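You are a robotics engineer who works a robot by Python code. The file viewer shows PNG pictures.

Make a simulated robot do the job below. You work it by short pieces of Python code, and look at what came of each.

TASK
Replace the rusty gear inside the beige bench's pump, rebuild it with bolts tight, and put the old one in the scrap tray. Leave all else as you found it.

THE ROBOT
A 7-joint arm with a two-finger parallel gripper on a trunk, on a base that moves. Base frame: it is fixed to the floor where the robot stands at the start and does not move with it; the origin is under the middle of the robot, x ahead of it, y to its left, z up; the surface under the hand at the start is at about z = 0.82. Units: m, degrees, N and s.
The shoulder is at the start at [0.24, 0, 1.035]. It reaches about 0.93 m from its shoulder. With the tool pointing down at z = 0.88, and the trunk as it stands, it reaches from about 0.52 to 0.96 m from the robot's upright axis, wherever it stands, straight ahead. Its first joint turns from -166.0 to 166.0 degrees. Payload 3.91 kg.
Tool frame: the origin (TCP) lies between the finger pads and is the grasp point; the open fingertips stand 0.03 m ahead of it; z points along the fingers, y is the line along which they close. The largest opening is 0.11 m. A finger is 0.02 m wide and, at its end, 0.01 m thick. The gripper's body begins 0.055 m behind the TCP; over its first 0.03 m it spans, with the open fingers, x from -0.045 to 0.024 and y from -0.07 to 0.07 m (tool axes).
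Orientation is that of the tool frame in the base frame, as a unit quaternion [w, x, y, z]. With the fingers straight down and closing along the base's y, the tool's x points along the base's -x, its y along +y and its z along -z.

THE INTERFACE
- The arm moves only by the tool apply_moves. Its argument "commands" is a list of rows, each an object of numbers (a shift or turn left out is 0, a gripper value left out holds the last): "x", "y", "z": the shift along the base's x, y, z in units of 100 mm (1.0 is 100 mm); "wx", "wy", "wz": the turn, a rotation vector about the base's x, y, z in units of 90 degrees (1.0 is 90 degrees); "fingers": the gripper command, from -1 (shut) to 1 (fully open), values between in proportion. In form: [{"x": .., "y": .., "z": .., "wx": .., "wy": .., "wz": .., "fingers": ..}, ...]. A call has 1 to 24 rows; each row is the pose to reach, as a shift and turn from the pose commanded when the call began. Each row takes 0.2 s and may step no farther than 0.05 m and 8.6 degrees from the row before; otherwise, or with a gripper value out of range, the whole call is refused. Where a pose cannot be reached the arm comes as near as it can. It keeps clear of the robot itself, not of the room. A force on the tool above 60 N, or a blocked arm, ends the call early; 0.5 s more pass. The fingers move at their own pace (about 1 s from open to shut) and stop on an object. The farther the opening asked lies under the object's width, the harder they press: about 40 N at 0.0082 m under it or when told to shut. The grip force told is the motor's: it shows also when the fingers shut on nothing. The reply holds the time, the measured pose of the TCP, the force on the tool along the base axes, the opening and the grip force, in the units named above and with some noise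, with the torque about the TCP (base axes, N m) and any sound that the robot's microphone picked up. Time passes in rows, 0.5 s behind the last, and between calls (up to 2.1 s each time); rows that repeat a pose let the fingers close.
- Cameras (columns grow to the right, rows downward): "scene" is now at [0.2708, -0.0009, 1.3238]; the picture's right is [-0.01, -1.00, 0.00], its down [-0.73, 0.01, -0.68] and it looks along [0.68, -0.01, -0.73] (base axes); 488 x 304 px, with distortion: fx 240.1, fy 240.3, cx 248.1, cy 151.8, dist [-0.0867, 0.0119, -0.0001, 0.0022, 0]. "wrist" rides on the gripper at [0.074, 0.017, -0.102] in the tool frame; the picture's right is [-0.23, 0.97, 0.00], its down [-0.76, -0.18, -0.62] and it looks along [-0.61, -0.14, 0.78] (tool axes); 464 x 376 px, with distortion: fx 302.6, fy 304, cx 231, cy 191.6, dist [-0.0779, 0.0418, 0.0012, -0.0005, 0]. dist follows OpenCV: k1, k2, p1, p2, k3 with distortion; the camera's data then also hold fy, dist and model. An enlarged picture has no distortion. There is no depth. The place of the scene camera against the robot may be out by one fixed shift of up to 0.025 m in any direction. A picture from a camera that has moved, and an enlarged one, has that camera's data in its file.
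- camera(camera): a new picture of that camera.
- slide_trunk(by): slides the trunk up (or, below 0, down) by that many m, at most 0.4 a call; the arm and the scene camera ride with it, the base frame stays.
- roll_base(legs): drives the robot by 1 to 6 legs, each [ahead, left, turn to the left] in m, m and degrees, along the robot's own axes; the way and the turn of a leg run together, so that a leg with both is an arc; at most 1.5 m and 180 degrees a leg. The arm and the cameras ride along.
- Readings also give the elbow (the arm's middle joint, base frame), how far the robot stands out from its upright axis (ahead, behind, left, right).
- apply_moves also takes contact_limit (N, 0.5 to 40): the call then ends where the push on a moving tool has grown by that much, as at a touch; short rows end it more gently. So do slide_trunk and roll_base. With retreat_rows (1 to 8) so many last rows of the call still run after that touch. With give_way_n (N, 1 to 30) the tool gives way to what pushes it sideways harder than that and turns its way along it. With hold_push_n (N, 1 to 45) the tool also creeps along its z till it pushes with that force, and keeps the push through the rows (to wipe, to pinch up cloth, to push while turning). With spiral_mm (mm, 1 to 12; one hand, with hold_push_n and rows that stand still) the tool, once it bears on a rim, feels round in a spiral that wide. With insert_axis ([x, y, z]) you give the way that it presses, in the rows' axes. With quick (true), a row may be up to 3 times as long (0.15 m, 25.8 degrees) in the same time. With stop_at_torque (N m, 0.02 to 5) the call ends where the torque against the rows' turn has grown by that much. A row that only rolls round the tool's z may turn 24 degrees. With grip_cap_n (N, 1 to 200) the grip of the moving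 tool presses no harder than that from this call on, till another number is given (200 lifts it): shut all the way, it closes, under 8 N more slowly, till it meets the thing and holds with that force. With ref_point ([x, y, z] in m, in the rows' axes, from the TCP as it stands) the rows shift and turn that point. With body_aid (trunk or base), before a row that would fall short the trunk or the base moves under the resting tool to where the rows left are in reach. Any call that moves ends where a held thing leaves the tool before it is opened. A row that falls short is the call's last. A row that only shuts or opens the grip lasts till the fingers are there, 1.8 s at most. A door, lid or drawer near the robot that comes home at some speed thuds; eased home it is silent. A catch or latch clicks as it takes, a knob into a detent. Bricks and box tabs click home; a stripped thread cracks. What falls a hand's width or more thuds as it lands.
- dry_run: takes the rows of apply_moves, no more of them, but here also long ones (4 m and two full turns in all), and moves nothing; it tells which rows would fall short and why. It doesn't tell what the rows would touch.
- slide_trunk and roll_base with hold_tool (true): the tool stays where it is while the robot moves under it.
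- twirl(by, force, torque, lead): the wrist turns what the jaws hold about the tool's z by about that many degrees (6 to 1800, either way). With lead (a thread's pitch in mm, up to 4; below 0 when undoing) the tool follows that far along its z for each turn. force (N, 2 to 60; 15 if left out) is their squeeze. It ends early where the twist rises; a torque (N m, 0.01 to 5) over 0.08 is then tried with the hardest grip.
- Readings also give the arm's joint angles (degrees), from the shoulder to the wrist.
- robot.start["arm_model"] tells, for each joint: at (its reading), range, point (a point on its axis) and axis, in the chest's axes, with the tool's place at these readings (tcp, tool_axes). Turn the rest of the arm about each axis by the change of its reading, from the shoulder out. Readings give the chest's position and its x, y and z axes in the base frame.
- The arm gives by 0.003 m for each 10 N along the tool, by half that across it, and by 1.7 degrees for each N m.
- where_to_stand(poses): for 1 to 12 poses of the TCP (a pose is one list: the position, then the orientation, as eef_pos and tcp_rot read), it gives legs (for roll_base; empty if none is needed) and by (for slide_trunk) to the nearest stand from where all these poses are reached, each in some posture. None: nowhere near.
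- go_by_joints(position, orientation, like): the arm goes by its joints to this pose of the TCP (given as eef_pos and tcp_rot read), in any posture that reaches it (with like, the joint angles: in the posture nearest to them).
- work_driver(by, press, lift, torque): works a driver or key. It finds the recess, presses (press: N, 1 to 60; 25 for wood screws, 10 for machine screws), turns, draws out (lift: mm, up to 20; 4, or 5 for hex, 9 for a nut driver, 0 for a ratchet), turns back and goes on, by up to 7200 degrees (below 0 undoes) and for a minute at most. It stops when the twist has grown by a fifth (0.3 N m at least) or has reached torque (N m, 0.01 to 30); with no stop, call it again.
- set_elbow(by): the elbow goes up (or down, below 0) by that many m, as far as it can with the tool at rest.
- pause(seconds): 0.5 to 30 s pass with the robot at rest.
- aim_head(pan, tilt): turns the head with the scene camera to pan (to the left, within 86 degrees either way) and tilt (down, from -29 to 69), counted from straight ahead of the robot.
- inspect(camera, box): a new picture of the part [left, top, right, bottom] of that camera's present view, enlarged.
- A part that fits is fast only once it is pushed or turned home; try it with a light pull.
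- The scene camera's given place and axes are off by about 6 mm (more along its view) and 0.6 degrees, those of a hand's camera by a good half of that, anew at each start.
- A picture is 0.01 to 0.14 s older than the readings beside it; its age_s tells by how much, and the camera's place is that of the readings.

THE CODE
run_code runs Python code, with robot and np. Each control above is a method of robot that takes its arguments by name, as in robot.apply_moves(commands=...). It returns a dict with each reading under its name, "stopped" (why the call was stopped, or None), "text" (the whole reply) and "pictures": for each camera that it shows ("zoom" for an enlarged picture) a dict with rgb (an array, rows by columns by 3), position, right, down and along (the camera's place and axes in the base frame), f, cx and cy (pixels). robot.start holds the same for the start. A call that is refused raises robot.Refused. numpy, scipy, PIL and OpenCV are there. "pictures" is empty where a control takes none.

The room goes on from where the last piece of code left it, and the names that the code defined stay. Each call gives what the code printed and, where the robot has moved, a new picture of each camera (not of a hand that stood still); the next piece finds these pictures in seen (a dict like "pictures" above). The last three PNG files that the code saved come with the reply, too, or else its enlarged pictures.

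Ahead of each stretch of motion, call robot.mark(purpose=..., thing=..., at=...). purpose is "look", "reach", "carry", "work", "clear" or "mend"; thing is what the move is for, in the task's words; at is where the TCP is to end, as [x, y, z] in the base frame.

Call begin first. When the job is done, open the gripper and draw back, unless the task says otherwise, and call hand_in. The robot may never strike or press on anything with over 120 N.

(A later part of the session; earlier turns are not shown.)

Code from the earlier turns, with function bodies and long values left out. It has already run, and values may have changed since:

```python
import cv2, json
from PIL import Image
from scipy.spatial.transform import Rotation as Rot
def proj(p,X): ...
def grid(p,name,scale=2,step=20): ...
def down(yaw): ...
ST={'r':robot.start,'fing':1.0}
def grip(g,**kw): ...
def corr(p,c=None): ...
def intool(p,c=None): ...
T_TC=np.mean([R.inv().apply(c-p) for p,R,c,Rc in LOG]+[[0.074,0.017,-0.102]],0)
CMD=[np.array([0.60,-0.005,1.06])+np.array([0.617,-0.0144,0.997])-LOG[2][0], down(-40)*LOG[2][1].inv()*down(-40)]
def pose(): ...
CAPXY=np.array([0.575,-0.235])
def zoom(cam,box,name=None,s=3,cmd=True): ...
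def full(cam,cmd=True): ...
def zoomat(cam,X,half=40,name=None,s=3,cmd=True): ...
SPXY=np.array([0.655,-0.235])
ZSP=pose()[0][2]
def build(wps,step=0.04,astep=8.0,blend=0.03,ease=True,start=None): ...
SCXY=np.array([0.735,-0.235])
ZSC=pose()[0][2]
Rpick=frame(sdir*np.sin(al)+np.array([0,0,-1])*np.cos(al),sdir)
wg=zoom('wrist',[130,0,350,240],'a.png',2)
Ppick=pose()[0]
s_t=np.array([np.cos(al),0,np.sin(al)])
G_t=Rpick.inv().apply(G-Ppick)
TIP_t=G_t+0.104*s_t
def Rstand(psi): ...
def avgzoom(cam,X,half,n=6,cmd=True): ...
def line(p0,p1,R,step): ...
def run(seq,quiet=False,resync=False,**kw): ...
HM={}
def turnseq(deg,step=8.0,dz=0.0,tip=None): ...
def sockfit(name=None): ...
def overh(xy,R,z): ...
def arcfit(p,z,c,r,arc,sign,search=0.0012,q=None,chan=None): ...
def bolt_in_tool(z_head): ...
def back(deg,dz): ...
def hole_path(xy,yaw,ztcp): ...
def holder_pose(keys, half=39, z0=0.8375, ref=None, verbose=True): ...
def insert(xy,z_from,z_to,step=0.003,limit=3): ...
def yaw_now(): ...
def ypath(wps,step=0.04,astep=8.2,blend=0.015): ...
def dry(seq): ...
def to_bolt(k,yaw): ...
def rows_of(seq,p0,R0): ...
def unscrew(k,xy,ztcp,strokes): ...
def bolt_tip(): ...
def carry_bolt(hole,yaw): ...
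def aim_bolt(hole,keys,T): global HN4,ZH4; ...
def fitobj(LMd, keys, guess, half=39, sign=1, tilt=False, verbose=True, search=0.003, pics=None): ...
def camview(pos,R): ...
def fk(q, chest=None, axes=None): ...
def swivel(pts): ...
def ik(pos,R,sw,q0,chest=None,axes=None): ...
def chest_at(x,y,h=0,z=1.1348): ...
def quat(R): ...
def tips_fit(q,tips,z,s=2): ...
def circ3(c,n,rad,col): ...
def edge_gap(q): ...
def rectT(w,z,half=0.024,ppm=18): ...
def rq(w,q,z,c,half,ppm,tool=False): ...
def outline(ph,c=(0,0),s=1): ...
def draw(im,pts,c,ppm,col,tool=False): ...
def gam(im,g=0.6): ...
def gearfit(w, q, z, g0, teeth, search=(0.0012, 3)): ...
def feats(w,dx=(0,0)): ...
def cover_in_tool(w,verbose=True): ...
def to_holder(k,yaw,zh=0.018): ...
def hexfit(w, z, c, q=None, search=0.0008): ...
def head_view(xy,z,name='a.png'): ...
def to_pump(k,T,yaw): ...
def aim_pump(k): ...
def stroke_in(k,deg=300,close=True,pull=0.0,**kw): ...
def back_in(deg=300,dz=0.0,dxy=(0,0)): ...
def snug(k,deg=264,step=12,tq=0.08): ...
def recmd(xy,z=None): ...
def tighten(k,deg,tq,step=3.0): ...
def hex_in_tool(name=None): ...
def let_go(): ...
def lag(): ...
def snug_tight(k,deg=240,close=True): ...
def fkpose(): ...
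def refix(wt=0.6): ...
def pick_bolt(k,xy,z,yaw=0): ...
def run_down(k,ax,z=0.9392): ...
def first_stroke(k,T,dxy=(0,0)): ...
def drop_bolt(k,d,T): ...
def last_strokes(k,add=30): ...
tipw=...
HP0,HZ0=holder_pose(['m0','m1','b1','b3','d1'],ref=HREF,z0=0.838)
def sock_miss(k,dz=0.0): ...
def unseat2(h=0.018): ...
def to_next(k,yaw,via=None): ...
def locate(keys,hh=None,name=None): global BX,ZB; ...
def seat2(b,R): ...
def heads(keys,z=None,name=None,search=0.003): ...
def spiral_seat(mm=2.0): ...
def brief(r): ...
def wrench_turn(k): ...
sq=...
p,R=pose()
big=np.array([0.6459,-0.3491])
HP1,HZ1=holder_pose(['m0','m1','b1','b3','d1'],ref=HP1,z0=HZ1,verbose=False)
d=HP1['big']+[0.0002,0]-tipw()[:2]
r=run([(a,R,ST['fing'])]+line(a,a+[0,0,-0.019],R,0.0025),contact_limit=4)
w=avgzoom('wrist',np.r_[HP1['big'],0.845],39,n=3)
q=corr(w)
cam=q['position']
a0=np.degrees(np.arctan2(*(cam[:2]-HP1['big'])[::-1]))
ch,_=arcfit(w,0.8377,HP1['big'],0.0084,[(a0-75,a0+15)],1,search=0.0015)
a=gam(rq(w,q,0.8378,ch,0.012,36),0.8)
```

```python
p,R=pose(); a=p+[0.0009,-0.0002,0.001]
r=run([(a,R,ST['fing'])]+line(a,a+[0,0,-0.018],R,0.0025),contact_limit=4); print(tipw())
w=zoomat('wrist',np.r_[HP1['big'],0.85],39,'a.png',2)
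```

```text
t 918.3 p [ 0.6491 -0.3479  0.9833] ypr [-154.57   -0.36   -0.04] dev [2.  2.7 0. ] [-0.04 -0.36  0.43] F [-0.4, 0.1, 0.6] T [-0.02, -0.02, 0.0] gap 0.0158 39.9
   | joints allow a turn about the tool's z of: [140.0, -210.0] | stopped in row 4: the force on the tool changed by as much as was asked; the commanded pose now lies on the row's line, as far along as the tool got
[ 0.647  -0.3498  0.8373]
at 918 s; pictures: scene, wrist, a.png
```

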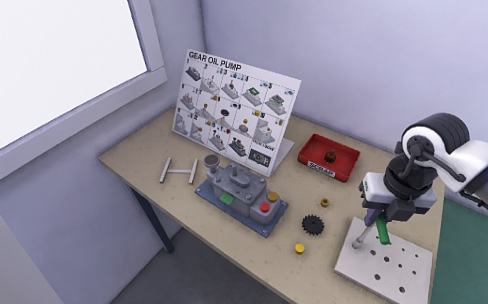

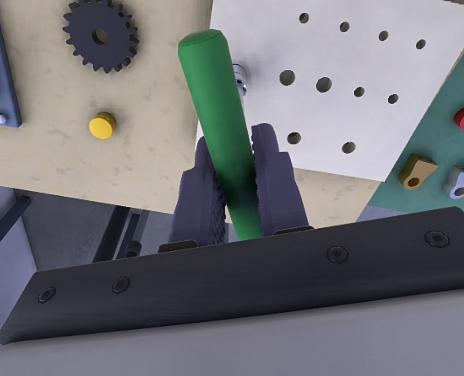

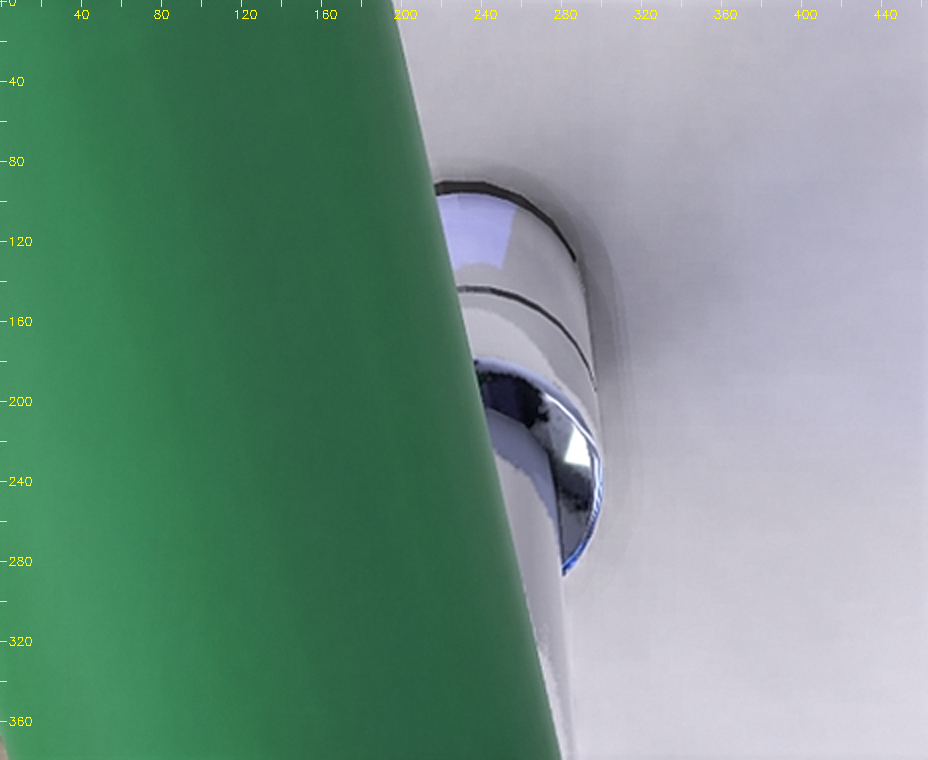

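```python
def rim_miss():
    H,z=holder_pose(['m0','m1','b1','b3','d1'],ref=HP1,z0=HZ1,verbose=False); ch=H['big']+HB_OFF
    w=avgzoom('wrist',np.r_[ch,0.845],39,n=3); q=corr(w); cam=q['position']; a0=np.degrees(np.arctan2(*(cam[:2]-ch)[::-1]))
    cs,s_=arcfit(w,z+0.0002,tipw()[:2],0.0079,[(a0-60,a0+15)],-1,search=0.0015)
    a=gam(rq(w,q,z,ch,0.012,36),0.8); cv2.circle(a,(432,432),int(8.4*36),(255,0,0),1); cv2.circle(a,(432,432),int(7.9*36),(255,255,0),1); Image.fromarray(a).save('a.png')
    print('hole',ch,'socket',cs,'tipw',tipw(),'miss',((ch-cs)*1000).round(2)); return ch-cs
HB_OFF=np.array([0.0002,0]); d=rim_miss()
```

```text
rot -0.96 z 0.8372
hole [ 0.6468 -0.3494] socket [ 0.6467 -0.3501] tipw [ 0.647  -0.3498  0.8373] miss [0.1  0.61]
at 918 s; pictures: a.png
```

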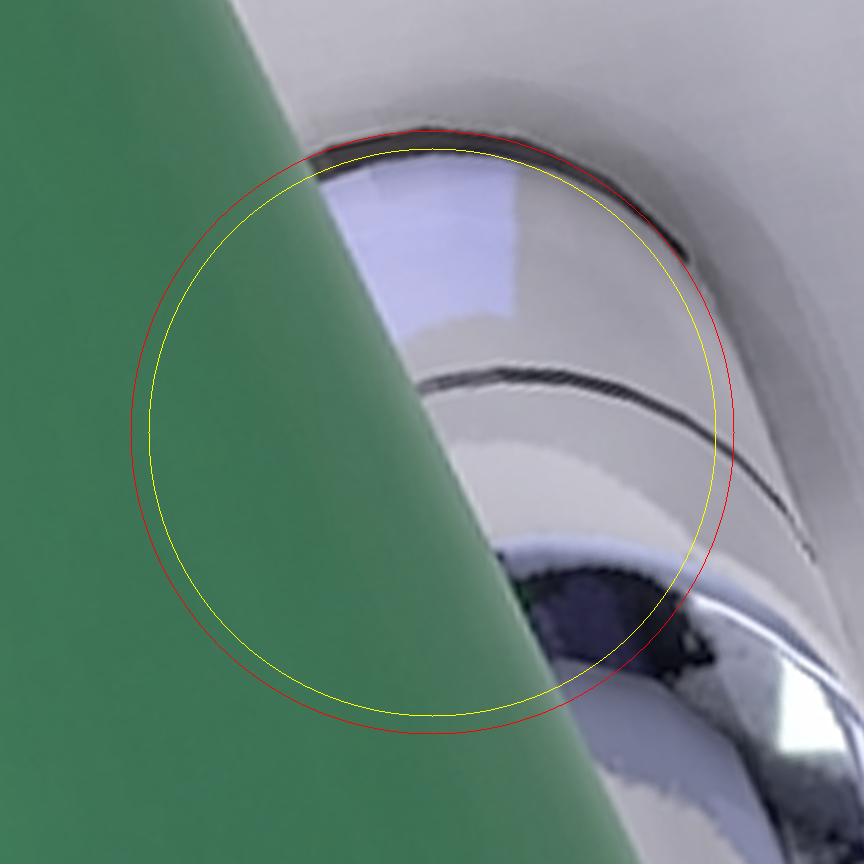

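```python
p,R=pose(); a=p+[0.0001,0.00055,0.0006]
r=run([(a,R,ST['fing'])]+line(a,a+[0,0,-0.017],R,0.002),contact_limit=5); print(tipw())
if tipw()[2]>0.83: d=rim_miss()
```

```text
t 919.7 p [ 0.6491 -0.348   0.9833] ypr [-154.57   -0.36   -0.04] dev [1.8 2.  0. ] [-0.04 -0.36  0.43] F [0.2, 0.0, 0.7] T [0.0, 0.0, 0.0] gap 0.0158 40.0
   | joints allow a turn about the tool's z of: [140.0, -210.0] | stopped in row 4: the force on the tool changed by as much as was asked; the commanded pose now lies on the row's line, as far along as the tool got
[ 0.6471 -0.3492  0.8373]
  rot -0.95 z 0.8372
hole [ 0.6469 -0.3489] socket [ 0.6468 -0.3495] tipw [ 0.6471 -0.3492  0.8373] miss [0.07 0.6 ]
at 920 s; pictures: scene, wrist, a.png
```

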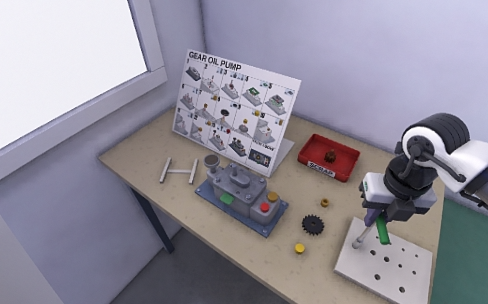

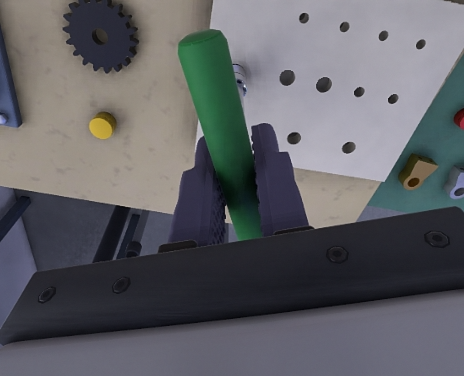

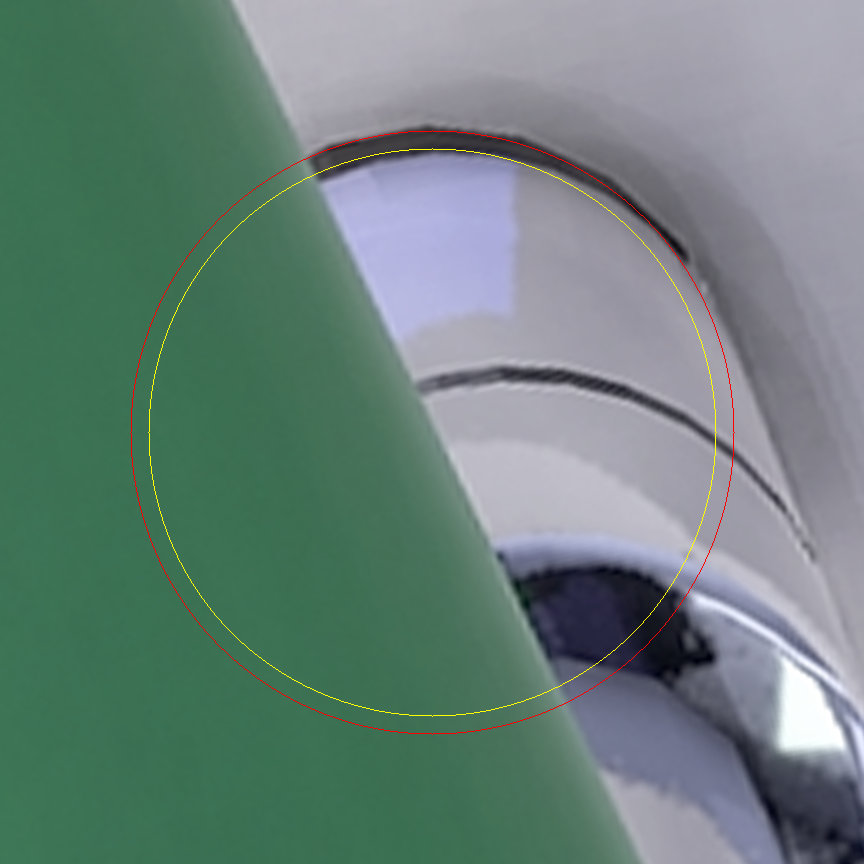

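```python
p,R=pose(); a=p+[0.0,0.0004,0.0016]
r=run([(a,R,ST['fing'])])
H,z=holder_pose(['m0','m1','b1','b3','d1'],ref=HP1,z0=HZ1,verbose=False); d=H['big']+HB_OFF-(tipw()[:2]+[-0.0003,-0.0003]); print('miss',d*1000)
if np.linalg.norm(d)>0.0003: a=a+np.r_[d,0]
r=run([(a,R,ST['fing'])]+line(a,a+[0,0,-0.018],R,0.002),contact_limit=5); print(tipw())
if tipw()[2]>0.83: d=rim_miss()
```

```text
t 920.3 p [ 0.6491 -0.3464  0.9853] ypr [-154.57   -0.25   -0.06] dev [1.9 3.3 0.4] [-0.06 -0.25  0.43] F [-0.4, -0.2, -2.3] T [0.01, 0.0, 0.02] gap 0.0158 39.9
   | joints allow a turn about the tool's z of: [140.0, -210.0]
  rot -0.95 z 0.8374
miss [-0.3447 -0.0687]
t 921.7 p [ 0.6489 -0.3466  0.9842] ypr [-154.57   -0.36   -0.04] dev [2.  3.1 0. ] [-0.04 -0.36  0.43] F [0.8, 0.1, 0.7] T [-0.02, 0.0, -0.01] gap 0.0158 39.8
   | joints allow a turn about the tool's z of: [140.0, -210.0] | stopped in row 5: the force on the tool changed by as much as was asked; the commanded pose now lies on the row's line, as far along as the tool got
[ 0.6468 -0.3489  0.8382]
  rot -0.95 z 0.8382
hole [ 0.6466 -0.3496] socket [ 0.6465 -0.3492] tipw [ 0.6468 -0.3489  0.8382] miss [ 0.05 -0.38]
at 922 s; pictures: scene, wrist, a.png
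```

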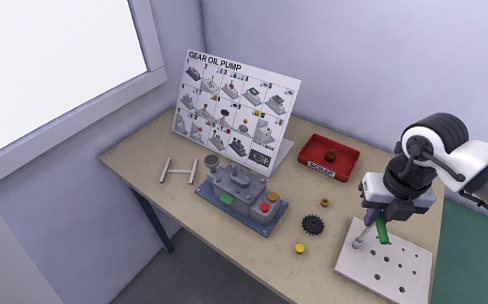

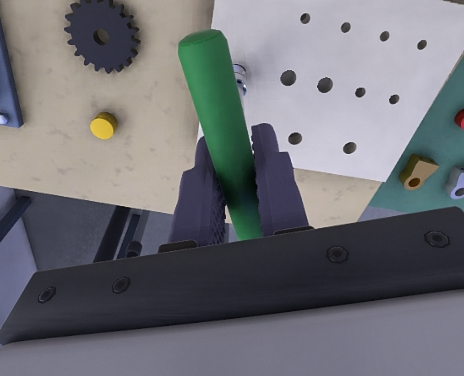

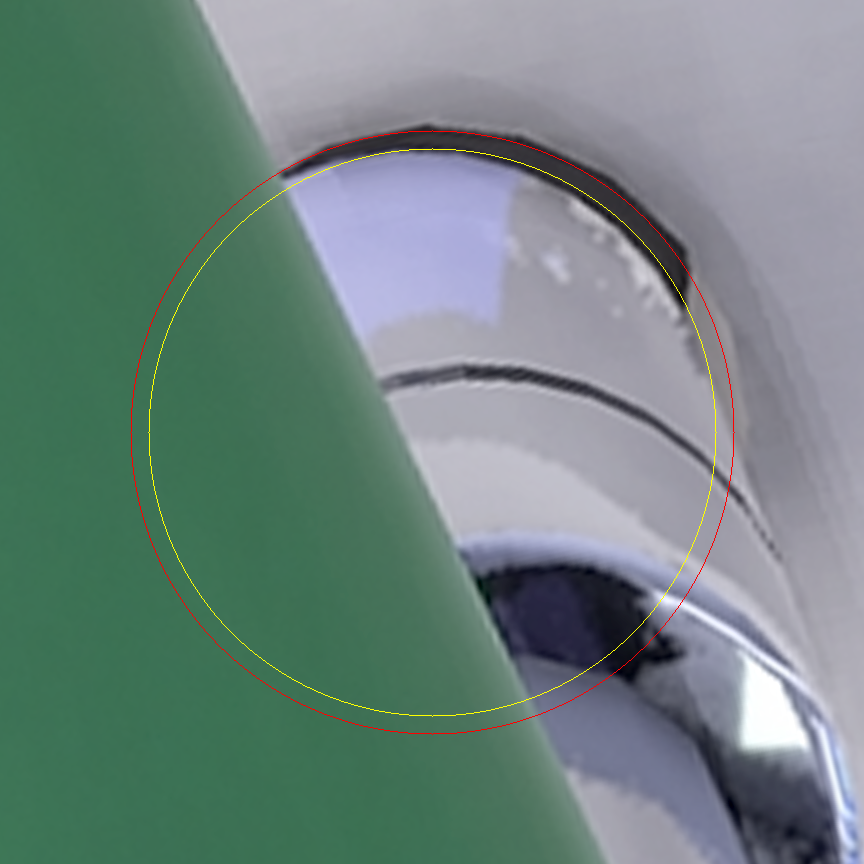

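```python
p,R=pose(); a=p+[0,0,-0.0005]
r=run([(a,R,ST['fing'])]+line(a,a+[0.0003,-0.0011,0],R,0.0003)+[(a+[0.0003,-0.0011,0],R,ST['fing'])]*2); print(r.get('mean force'))
d=rim_miss()
```

```text
t 923.2 p [ 0.6485 -0.3471  0.9842] ypr [-154.46   -0.51    0.35] dev [1.3 3.7 0.5] [ 0.35 -0.51  0.54] F [1.0, 0.8, 2.4] T [0.12, -0.1, 0.02] gap 0.0158 40.3
   | mean force: [0.35, 0.26, 2.53] | joints allow a turn about the tool's z of: [140.0, -210.0]
[0.35, 0.26, 2.53]
  rot -0.97 z 0.8384
hole [ 0.6467 -0.3502] socket [ 0.647  -0.3502] tipw [ 0.6471 -0.35    0.8377] miss [-0.3   0.02]
at 923 s; pictures: scene, wrist, a.png
```

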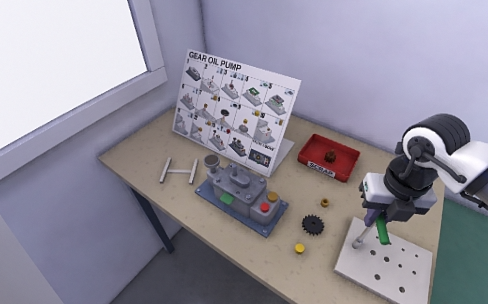

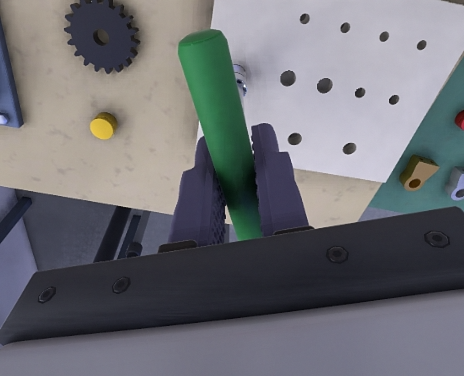

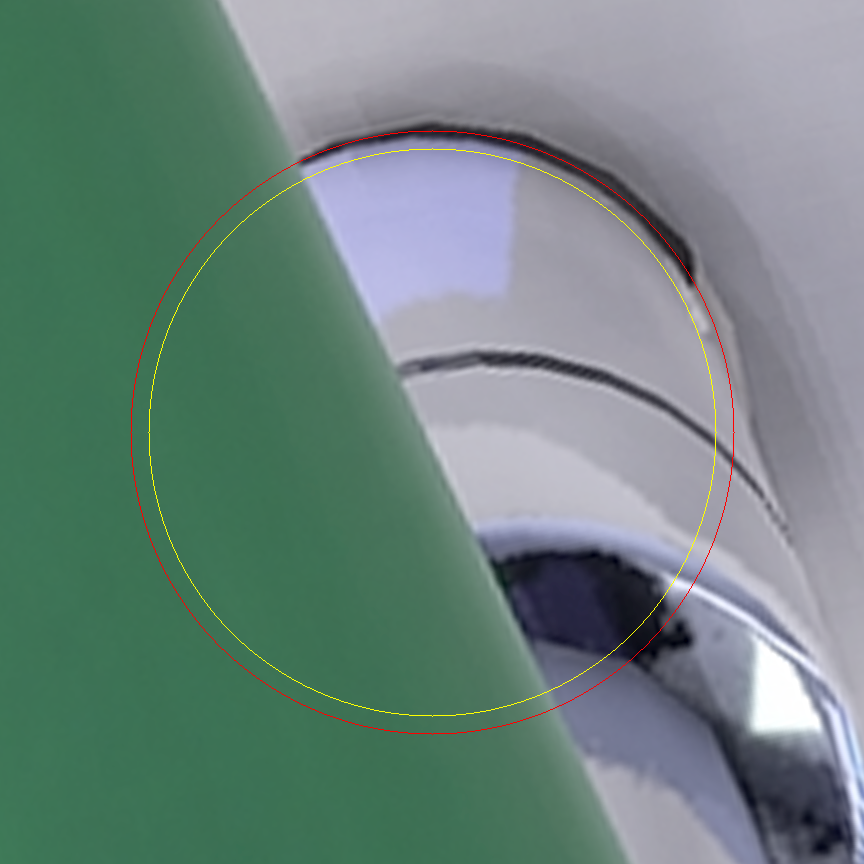

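```python
p,R=pose(); sq=turnseq(8,2); sq=[(a+np.array([-0.0005,0,0])*(i+1)/len(sq),Ra,f) for i,(a,Ra,f) in enumerate(sq)]; sq+=[sq[-1]]*2
r=run(sq); F=r['mean force']
if F[2]<0.5:
    p,R=pose(); r=run(line(p,p+[0,0,-0.016],R,0.002),contact_limit=5); print(tipw())
else: d=rim_miss()
```

```text
t 924.5 p [ 0.649  -0.3487  0.9824] ypr [-147.01   -0.22    0.07] dev [ 2.1  2.1 -1.3] [ 0.07 -0.22 -0.01] F [0.5, 0.5, -1.9] T [0.07, -0.01, -0.03] gap 0.0158 39.9
   | mean force: [0.32, 0.37, -1.43] | joints allow a turn about the tool's z of: [140.0, -200.0]
t 927.1 p [ 0.6495 -0.3475  0.9697] ypr [-147.12   -0.22    0.06] dev [2.7 3.3 0. ] [ 0.07 -0.22 -0.12] F [0.3, 0.0, 0.1] T [0.02, 0.04, -0.04] gap 0.0158 40.1
   | joints allow a turn about the tool's z of: [140.0, -200.0] | stopped in row 9: the force on the tool changed by as much as was asked; the commanded pose now lies on the row's line, as far along as the tool got
[ 0.6466 -0.35    0.8237]
at 927 s; pictures: scene, wrist
```

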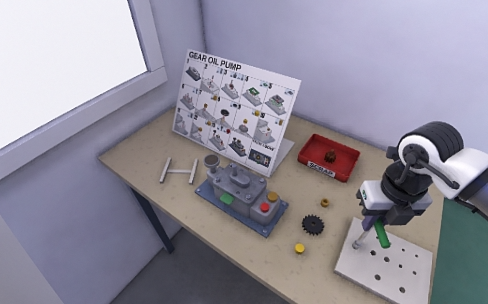

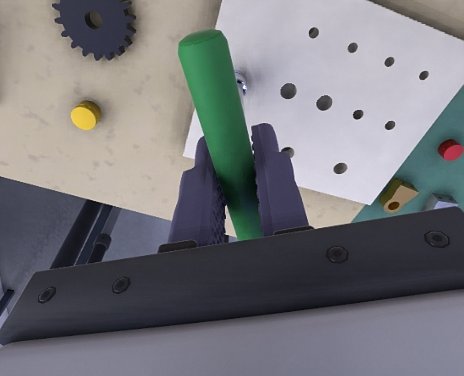

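```python
HW=tipw()[:2].copy(); hz=pose()[0][2]; print(HW,hz)
def Rtilt(yaw,tilt,psi):
    ax=np.array([np.sin(np.radians(psi)),-np.cos(np.radians(psi)),0]); return Rot.from_rotvec(ax*np.radians(tilt))*down(yaw)
psi=123; Rs=Rstand(psi); print(np.degrees((Rtilt(-237,60,123)*Rs.inv()).magnitude()),np.degrees((Rtilt(-81.3,30,98.7)*Rpick.inv()).magnitude()))
Gs=np.r_[HW,hz-0.0394]; Ps=Gs-Rs.apply([0,0,0.0275]); zt=Rs.apply([0,0,1]); print(Ps)
p=pose()[0]
W1=[(p+[0,0,0.05],down(-147),0.04),(Ps-0.05*zt+[0,0,0.075],Rtilt(-195,25,psi),None),(Ps-0.065*zt+[0,0,0.005],Rs,0.03),(Ps-0.02*zt,Rs,None)]
Pp=Ppick+[-0.002,-0.003,0]
W2=[(Ps,Rs,None),(Ps+[0,0,0.05],Rs,None),([0.72,-0.42,1.02],Rtilt(-200,52,118),None),([0.80,-0.45,1.0],Rtilt(-145,42,108),None),([0.89,-0.465,0.94],Rtilt(-88,31,100),None),(Pp+[0,0,0.02],Rpick,None)]
sq=build(W1+W2,0.04,8.0,0.02); dry(sq)
q=np.array(ST['r']['joint angles']); sw=swivel(fk(q)[0]); print(sw)
for i,(a,Ra,f) in enumerate(sq):
    q,P_,e=ik(a,Ra,sw,q)
    if i%3==0: print(i,a.round(3),q.round(0),'elbow',P_[3].round(2),'tipW',(a+Ra.apply(TIP_t)).round(3),'cam',(a+Ra.apply(T_TC)).round(3),'ftip',(a+Ra.apply([0,0,0.03])).round(3))
```

```text
[ 0.6466 -0.35  ] 0.9696937523114988
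1.629549361469948e-14 9.408207625024574e-15
[ 0.6595 -0.3699  0.944 ]
40 rows: every row is in reach
88.58734534729452
0 [ 0.647 -0.351  0.991] [ 70.  95. -82. 131. -80.  93.  29.] elbow [ 0.45 -0.65  1.17] tipW [ 0.722 -0.302  0.912] cam [ 0.718 -0.325  1.094] ftip [ 0.647 -0.351  0.961]
3 [ 0.66  -0.371  1.028] [ 72.  98. -79. 122. -68.  95.  37.] elbow [ 0.44 -0.65  1.19] tipW [ 0.736 -0.337  0.943] cam [ 0.747 -0.377  1.121] ftip [ 0.656 -0.367  0.999]
6 [ 0.676 -0.395  1.039] [ 74.  98. -80. 113. -59.  94.  48.] elbow [ 0.43 -0.66  1.19] tipW [ 0.746 -0.379  0.944] cam [ 0.767 -0.443  1.113] ftip [ 0.67  -0.387  1.011]
9 [ 0.685 -0.409  1.029] [ 73.  96. -85. 105. -50.  96.  59.] elbow [ 0.43 -0.66  1.17] tipW [ 0.732 -0.401  0.919] cam [ 0.772 -0.49   1.074] ftip [ 0.675 -0.396  1.004]
12 [ 0.688 -0.414  1.001] [ 72.  91. -91.  97. -41.  98.  71.] elbow [ 0.44 -0.66  1.14] tipW [ 0.7   -0.402  0.883] cam [ 0.762 -0.517  1.011] ftip [ 0.674 -0.396  0.982]
15 [ 0.673 -0.391  0.959] [ 73.  86. -97.  98. -36.  94.  81.] elbow [ 0.43 -0.66  1.1 ] tipW [ 0.66  -0.371  0.842] cam [ 0.727 -0.505  0.947] ftip [ 0.659 -0.369  0.944]
18 [ 0.675 -0.383  1.001] [ 73.  89. -93. 100. -34.  93.  74.] elbow [ 0.43 -0.66  1.13] tipW [ 0.679 -0.358  0.884] cam [ 0.741 -0.491  0.992] ftip [ 0.662 -0.362  0.985]
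21 [ 0.711 -0.413  1.016] [ 71.  91. -91.  93. -36.  96.  49.] elbow [ 0.44 -0.66  1.14] tipW [ 0.748 -0.371  0.91 ] cam [ 0.797 -0.506  1.022] ftip [ 0.7   -0.392  0.998]
24 [ 0.744 -0.429  1.014] [ 68.  92. -90.  86. -40.  96.  24.] elbow [ 0.46 -0.65  1.15] tipW [ 0.801 -0.368  0.928] cam [ 0.844 -0.502  1.044] ftip [ 0.734 -0.409  0.994]
27 [ 0.776 -0.441  1.006] [ 65.  92. -90.  81. -44.  95.  -1.] elbow [ 0.48 -0.64  1.15] tipW [ 0.84  -0.359  0.945] cam [ 0.876 -0.493  1.065] ftip [ 0.768 -0.422  0.984]
30 [ 0.809 -0.452  0.994] [ 62.  92. -90.  75. -47.  93. -26.] elbow [ 0.49 -0.63  1.15] tipW [ 0.864 -0.351  0.957] cam [ 0.898 -0.482  1.08 ] ftip [ 0.803 -0.433  0.971]
33 [ 0.845 -0.458  0.97 ] [ 57.  91. -91.  68. -53.  93. -52.] elbow [ 0.52 -0.61  1.14] tipW [ 0.875 -0.344  0.944] cam [ 0.912 -0.463  1.078] ftip [ 0.84  -0.441  0.945]
36 [ 0.881 -0.464  0.946] [ 52.  90. -92.  61. -58.  90. -78.] elbow [ 0.54 -0.59  1.13] tipW [ 0.881 -0.346  0.924] cam [ 0.915 -0.453  1.068] ftip [ 0.878 -0.448  0.92 ]
39 [ 0.908 -0.462  0.871] [ 47.  84. -94.  52. -62.  85. -96.] elbow [ 0.56 -0.56  1.09] tipW [ 0.89  -0.346  0.847] cam [ 0.922 -0.447  0.996] ftip [ 0.905 -0.448  0.845]
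at 927 s; pictures: scene, wrist
```

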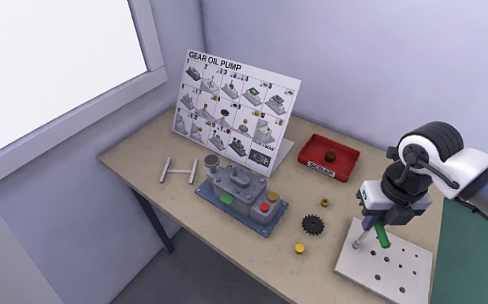

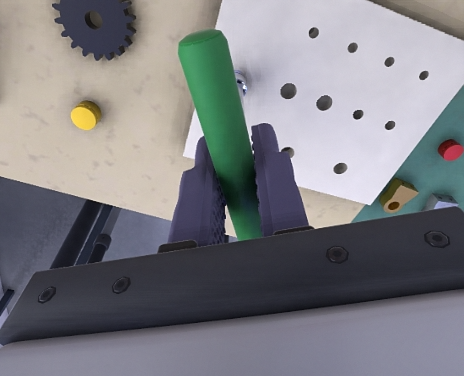

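```python
robot.mark(purpose="reach",thing="T-handle wrench by its shank",at=list(map(float,Ps)))
r=grip(0.04)
W1=[(p+[0,0,0.052],down(-147),0.04),(Ps-0.05*zt+[0,0,0.078],Rtilt(-195,25,psi),None),(Ps-0.07*zt+[0,0,0.005],Rs,0.03),(Ps-0.025*zt,Rs,None)]
sq=build(W1,0.04,8.0,0.015)
if dry(sq):
    r=run(sq); print(r['joint angles'])
    w=full('wrist'); q=corr(w); im=cv2.resize(np.asarray(w['rgb']).astype(np.uint8),None,fx=2,fy=2,interpolation=cv2.INTER_CUBIC)
    for X in [np.r_[HW,z_] for z_ in np.arange(0.84,0.971,0.01)]+[np.r_[HW+t*np.array([0.839,0.545]),hz] for t in np.linspace(-0.06,0.06,9)]:
        u=(proj(q,X)+.5)*2-.5; cv2.circle(im,tuple(u.astype(int)),2,(255,0,0),-1)
    Image.fromarray(im).save('w.png'); sW=zoomat('scene',np.r_[HW,0.93],50,'s.png',2)
```

```text
t 927.8 p [ 0.6496 -0.3476  0.9696] ypr [-147.12   -0.22    0.06] dev [ 2.8  3.2 -0. ] [ 0.07 -0.22 -0.12] F [0.6, 0.7, -0.1] T [0.0, -0.01, 0.01] gap 0.04 0.0
   | mean force: [-0.03, 0.18, 0.05] | joints allow a turn about the tool's z of: [140.0, -200.0]
17 rows: every row is in reach
t 931.8 p [ 0.6733 -0.385   0.9547] ypr [108.09  28.24  55.24] dev [ 2.   3.1 -1.8] [-0.17 -0.01  0.13] F [-0.7, -0.8, 0.5] T [-0.03, -0.02, 0.0] gap 0.0301 0.1
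   | joints allow a turn about the tool's z of: [130.0, -270.0]
[72.7, 85.8, -97.3, 98.3, -36.0, 92.5, 80.9]
at 932 s; pictures: scene, wrist, w.png, s.png
```

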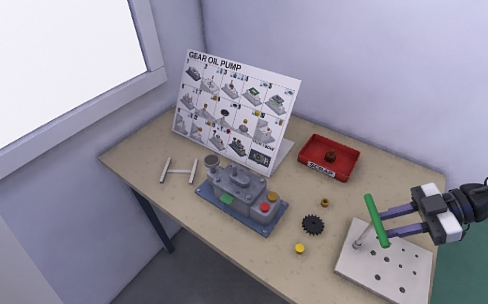

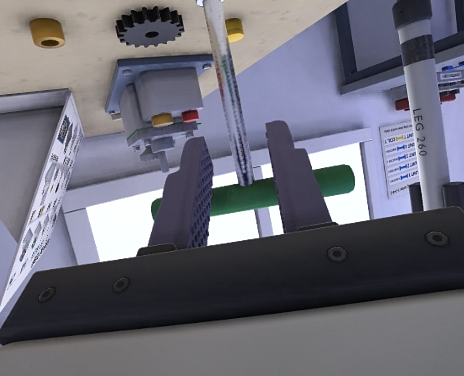

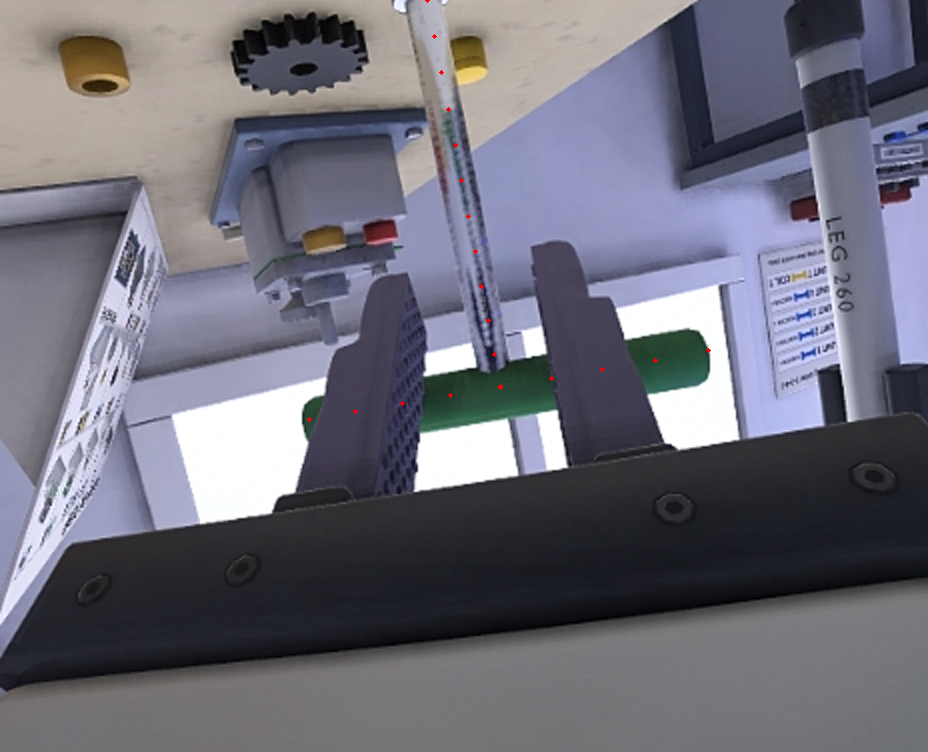

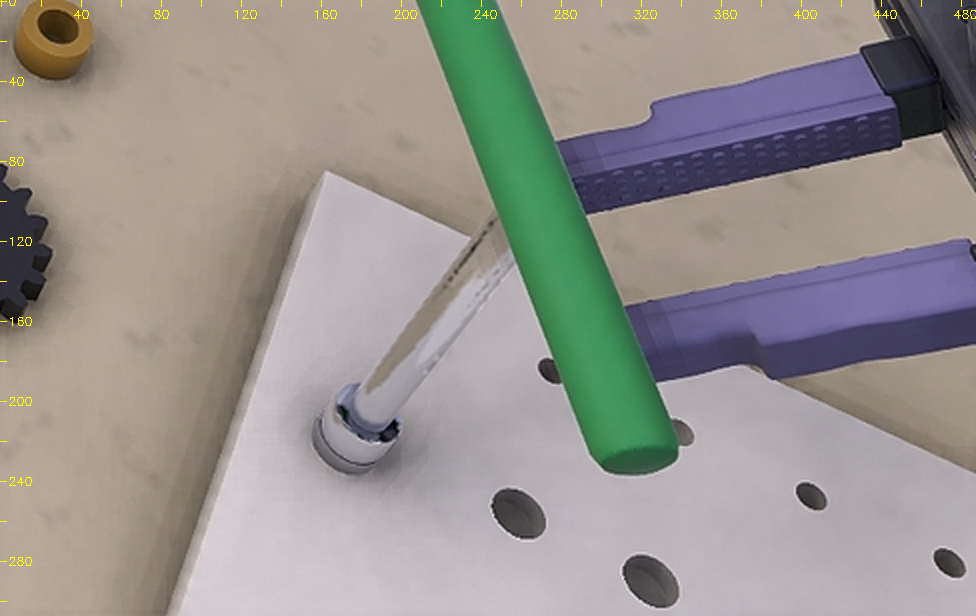

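```python
Ps2=Ps-0.0008*Rs.apply([0,1,0])+[0,0,0.0015]
r=run(line(pose()[0],Ps2,Rs,0.0085))
r=grip(0.0)
robot.mark(purpose="carry",thing="T-handle wrench back to its place",at=list(map(float,Pp)))
wS=full('wrist')
if 0.005<r['finger_gap']<0.009:
    r=run(line(Ps2,Ps2+[0,0,0.028],Rs,0.005),contact_limit=6)
    w=full('wrist'); qt=intool(w); im=cv2.resize(np.asarray(w['rgb']).astype(np.uint8),None,fx=2,fy=2,interpolation=cv2.INTER_CUBIC)
    for X in [G_t+s_t*t for t in np.linspace(-0.04,0.104,10)]+[G_t-0.0394*s_t+[0,t,0] for t in np.linspace(-0.06,0.06,7)]:
        u=(proj(qt,X)+.5)*2-.5; cv2.circle(im,tuple(u.astype(int)),2,(255,0,0),-1)
    Image.fromarray(im).save('w.png'); sW=zoomat('scene',np.r_[HW,0.94],50,'s.png',2)
```

```text
t 932.9 p [ 0.6613 -0.3664  0.9447] ypr [108.15  28.17  55.16] dev [ 1.1  3.1 -0.8] [-0.22 -0.1   0.1 ] F [-0.5, 0.2, 0.0] T [0.03, -0.02, 0.01] gap 0.0301 0.0
   | joints allow a turn about the tool's z of: [130.0, -270.0]
t 933.6 p [ 0.6614 -0.3664  0.9447] ypr [108.15  28.17  55.16] dev [ 1.2  3.1 -0.8] [-0.22 -0.1   0.1 ] F [0.9, 1.6, -0.5] T [-0.01, -0.01, -0.01] gap 0.0094 40.2
   | mean force: [0.19, 0.47, 0.09] | joints allow a turn about the tool's z of: [130.0, -270.0]
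at 934 s; pictures: scene, wrist
```

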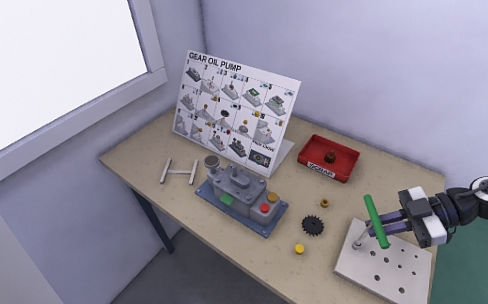

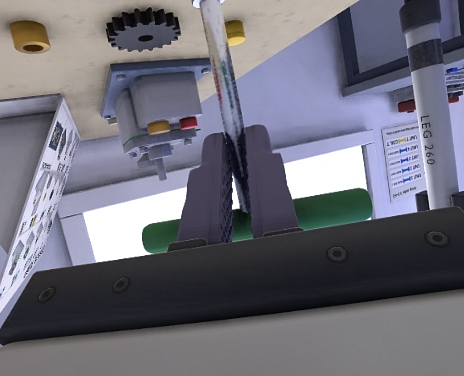

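```python
r=run(line(Ps2,Ps2+[0,0,0.028],Rs,0.005),contact_limit=6)
w=full('wrist'); qt=intool(w); im=cv2.resize(np.asarray(w['rgb']).astype(np.uint8),None,fx=2,fy=2,interpolation=cv2.INTER_CUBIC)
for X in [G_t+s_t*t for t in np.linspace(-0.04,0.104,10)]+[G_t-0.0394*s_t+[0,t,0] for t in np.linspace(-0.06,0.06,7)]:
    u=(proj(qt,X)+.5)*2-.5; cv2.circle(im,tuple(u.astype(int)),2,(255,0,0),-1)
Image.fromarray(im).save('w.png')
# the same view as when it was first picked from the bench
qo=intool(wg); H_,W_=np.asarray(wg['rgb']).shape[:2]
uu,vv=np.meshgrid(np.arange(W_),np.arange(H_)); Dd=np.array(qo['along'])+((uu-qo['cx'])/qo['f'])[...,None]*np.array(qo['right'])+((vv-qo['cy'])/qo['f'])[...,None]*np.array(qo['down'])
uv=proj(qt,(qo['position']+Dd*0.15).reshape(-1,3)).reshape(H_,W_,2).astype(np.float32)
b=cv2.remap(np.asarray(w['rgb']).astype(np.uint8),uv[...,0],uv[...,1],cv2.INTER_CUBIC); a=np.asarray(wg['rgb']).astype(np.uint8)
Image.fromarray(np.hstack([a,b,((a.astype(int)+b)//2).astype(np.uint8)])).save('a.png')
sW=zoomat('scene',np.r_[HW,0.94],50,'s.png',2)
```

```text
t 935.2 p [ 0.6623 -0.3665  0.9734] ypr [108.28  28.18  54.94] dev [ 2.1  3.  -0.2] [-0.38 -0.19  0.18] F [-0.1, 0.2, -1.7] T [-0.02, -0.04, -0.01] gap 0.0093 39.8
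   | joints allow a turn about the tool's z of: [120.0, -280.0]
at 935 s; pictures: scene, wrist, w.png, a.png, s.png
```

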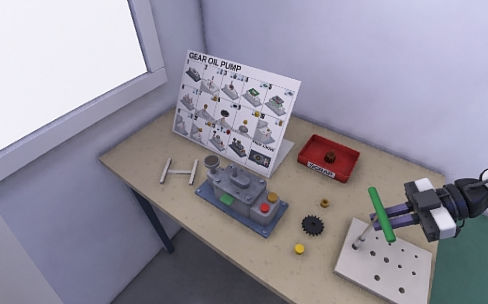

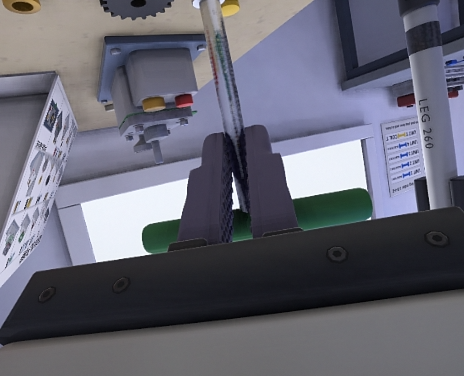

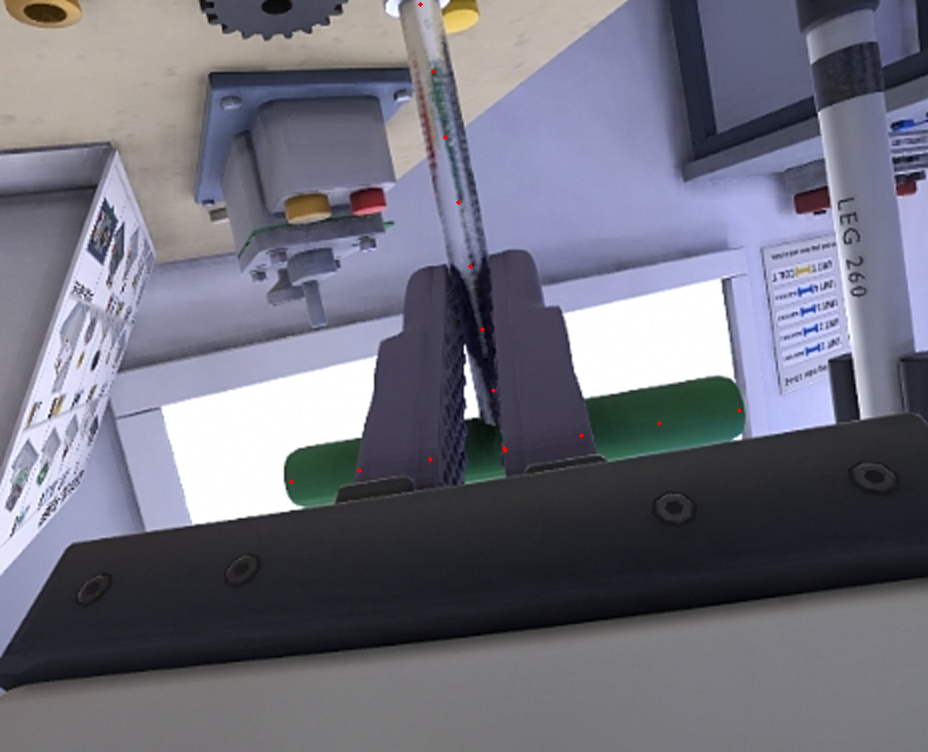

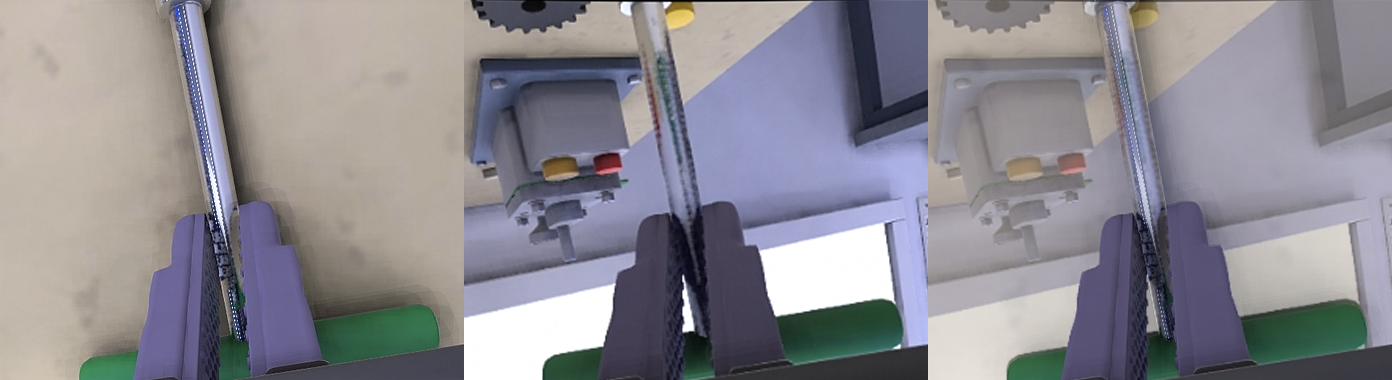

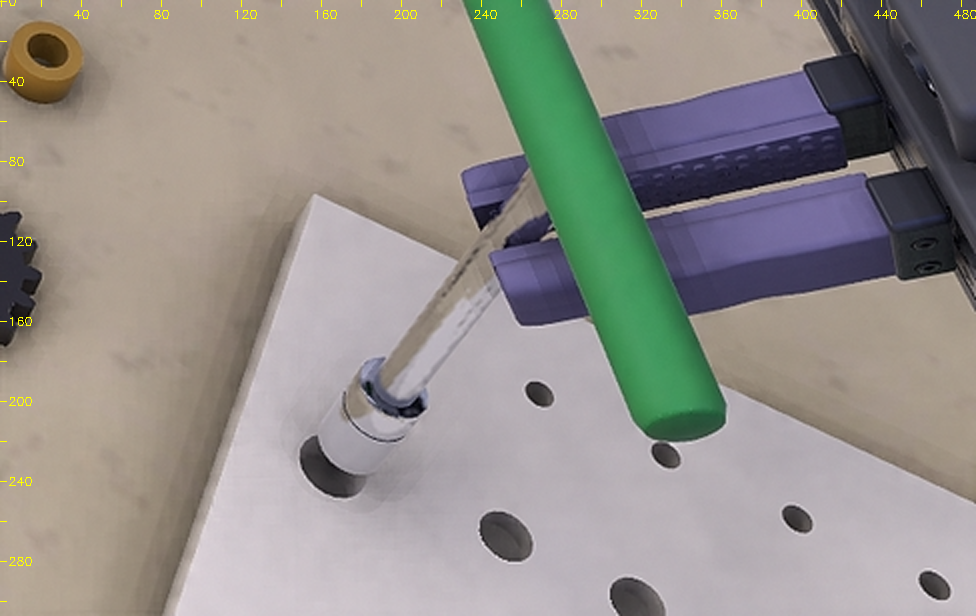

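```python
W2=[(Ps2+[0.005,-0.005,0.06],Rs,None),([0.72,-0.42,1.02],Rtilt(-200,52,118),None),([0.80,-0.45,1.0],Rtilt(-145,42,108),None),([0.89,-0.465,0.94],Rtilt(-88,31,100),None),(Pp+[0,0,0.012],Rpick,None)]
sq=build(W2,0.035,8.0,0.02)
if dry(sq):
    r=run(sq); print(r['joint angles'])
    w=full('wrist'); grid(w,'w.png',2)
    if not r['stopped'] and r['finger_gap']>0.008:
        r=run(line(pose()[0],Pp+[0,0,-0.005],Rpick,0.0025),contact_limit=3); print(pose()[0])
        w=zoom('wrist',[80,0,400,260],'a.png',2)
```

```text
24 rows: every row is in reach
t 940.6 p [ 0.9103 -0.4581  0.8616] ypr [-82.3    4.51  30.06] dev [ 2.8  4.3 -1. ] [0.35 0.07 0.22] F [-0.2, 0.0, -1.7] T [-0.04, -0.02, 0.01] gap 0.0093 39.9
   | joints allow a turn about the tool's z of: [270.0, -70.0]
[45.4, 74.9, -76.4, 51.0, -79.9, 93.1, -93.9]
t 942.5 p [ 0.9107 -0.4586  0.8506] ypr [-82.37   4.48  29.88] dev [3.2 3.8 0. ] [0.18 0.08 0.14] F [0.8, 0.6, -0.1] T [-0.05, -0.04, 0.0] gap 0.0093 39.8
   | joints allow a turn about the tool's z of: [270.0, -70.0] | stopped in row 7: the force on the tool changed by as much as was asked; the commanded pose now lies on the row's line, as far along as the tool got
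[ 0.9075 -0.4624  0.8506]
at 942 s; pictures: scene, wrist, w.png, a.png
```

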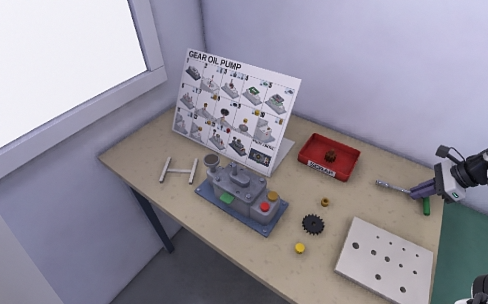

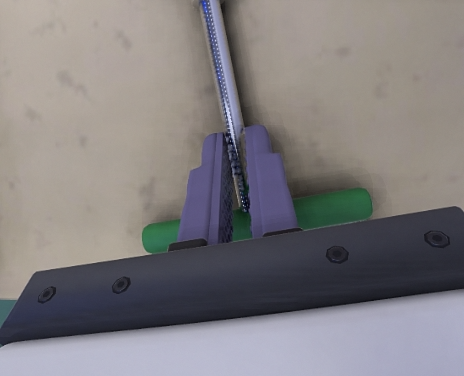

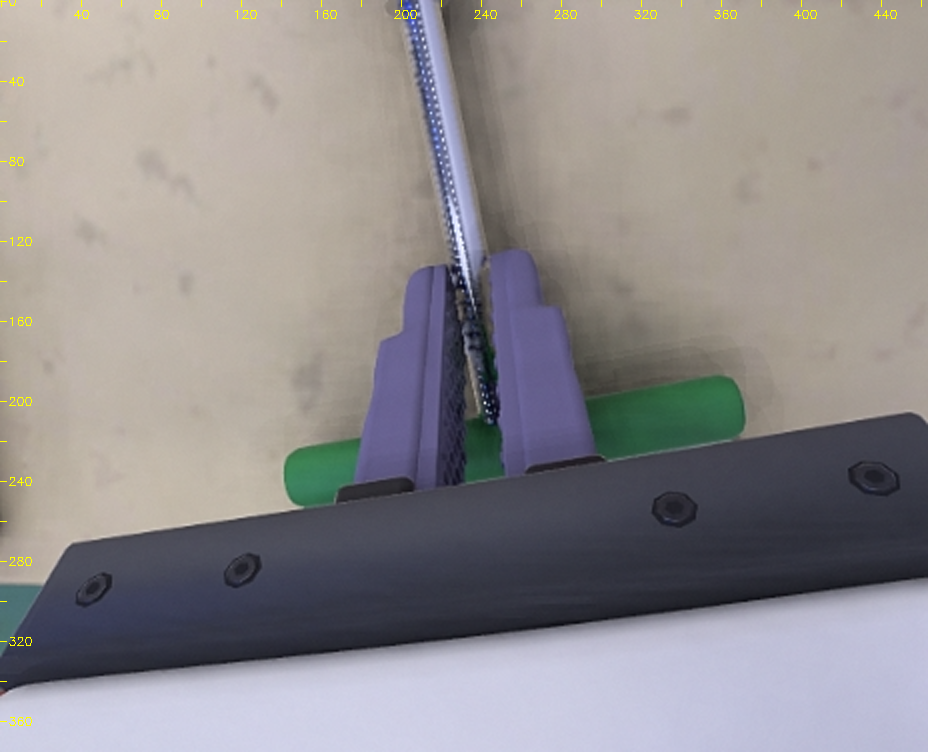

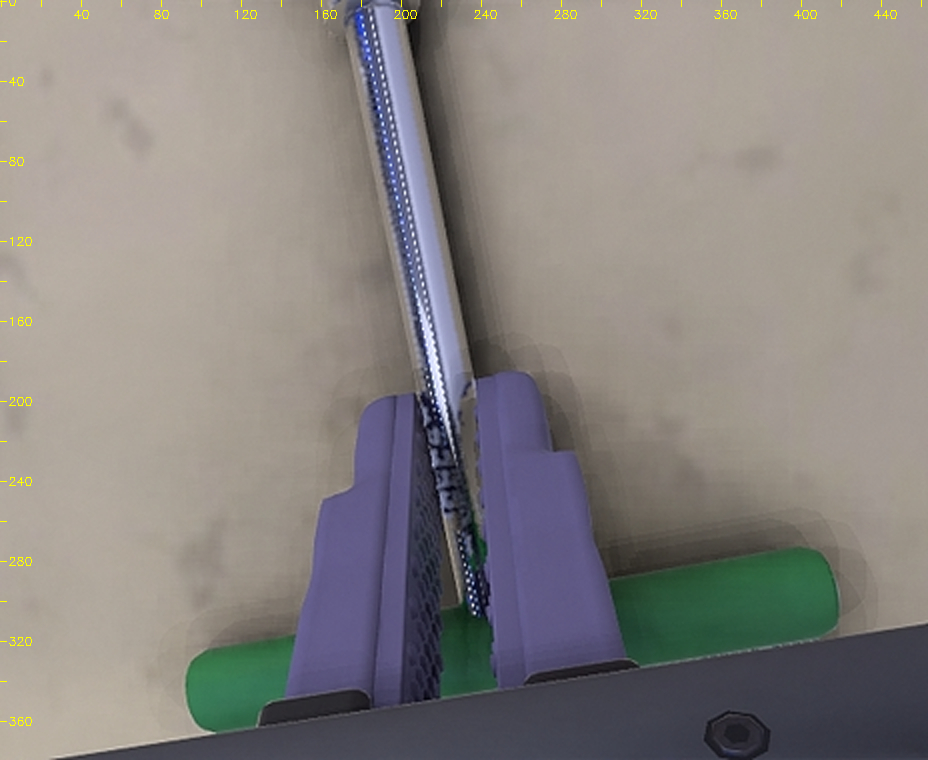

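```python
robot.mark(purpose="clear",thing="T-handle wrench",at=[0.91,-0.49,0.90])
r=grip(0.034); p,R=pose(); zt=R.apply([0,0,1])
robot.mark(purpose="reach",thing="spacer",at=[0.733,-0.238,0.850])
R1=down(-60)
sq=build([(p-0.045*zt,R,0.034),([0.87,-0.43,0.945],Rtilt(-76,20,98.7),None),([0.745,-0.26,0.93],R1,None),([0.7325,-0.2385,0.885],R1,None)],0.04,8.0,0.025)
if dry(sq):
    r=run(sq); print(r['joint angles']); tp,tR=fkpose(); print((tp-CMD[0])*1000,np.degrees((tR*CMD[1].inv()).as_rotvec()))
    w=avgzoom('wrist',[0.7325,-0.2385,0.828],39,n=3); grid(w,'a.png',2); print(SPXY,ZSP,SCXY,ZSC,CAPXY)
    sW=zoom('scene',[350,155,450,225],'s.png',2)
```

```text
t 943.2 p [ 0.9107 -0.4585  0.8506] ypr [-82.37   4.48  29.88] dev [3.2 3.9 0. ] [0.18 0.08 0.14] F [0.3, -1.1, -0.5] T [-0.02, 0.05, -0.03] gap 0.0341 0.1
   | mean force: [0.04, 0.05, 0.03] | joints allow a turn about the tool's z of: [270.0, -70.0]
11 rows: every row is in reach
t 945.9 p [ 0.7329 -0.2346  0.885 ] ypr [-59.85   0.08   0.31] dev [0.4 3.9 0. ] [0.31 0.08 0.16] F [0.0, -1.4, -0.5] T [-0.02, 0.01, -0.02] gap 0.0341 0.0
   | joints allow a turn about the tool's z of: [230.0, -120.0]
[45.9, 81.5, -91.0, 114.1, -98.0, 92.3, -51.9]
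[ 0.4928  2.9898 -0.5639] [0.2946 0.0631 0.1714]
[ 0.655 -0.235] 0.850808 [ 0.735 -0.235] 0.8498 [ 0.575 -0.235]
at 946 s; pictures: scene, wrist, a.png, s.png
```

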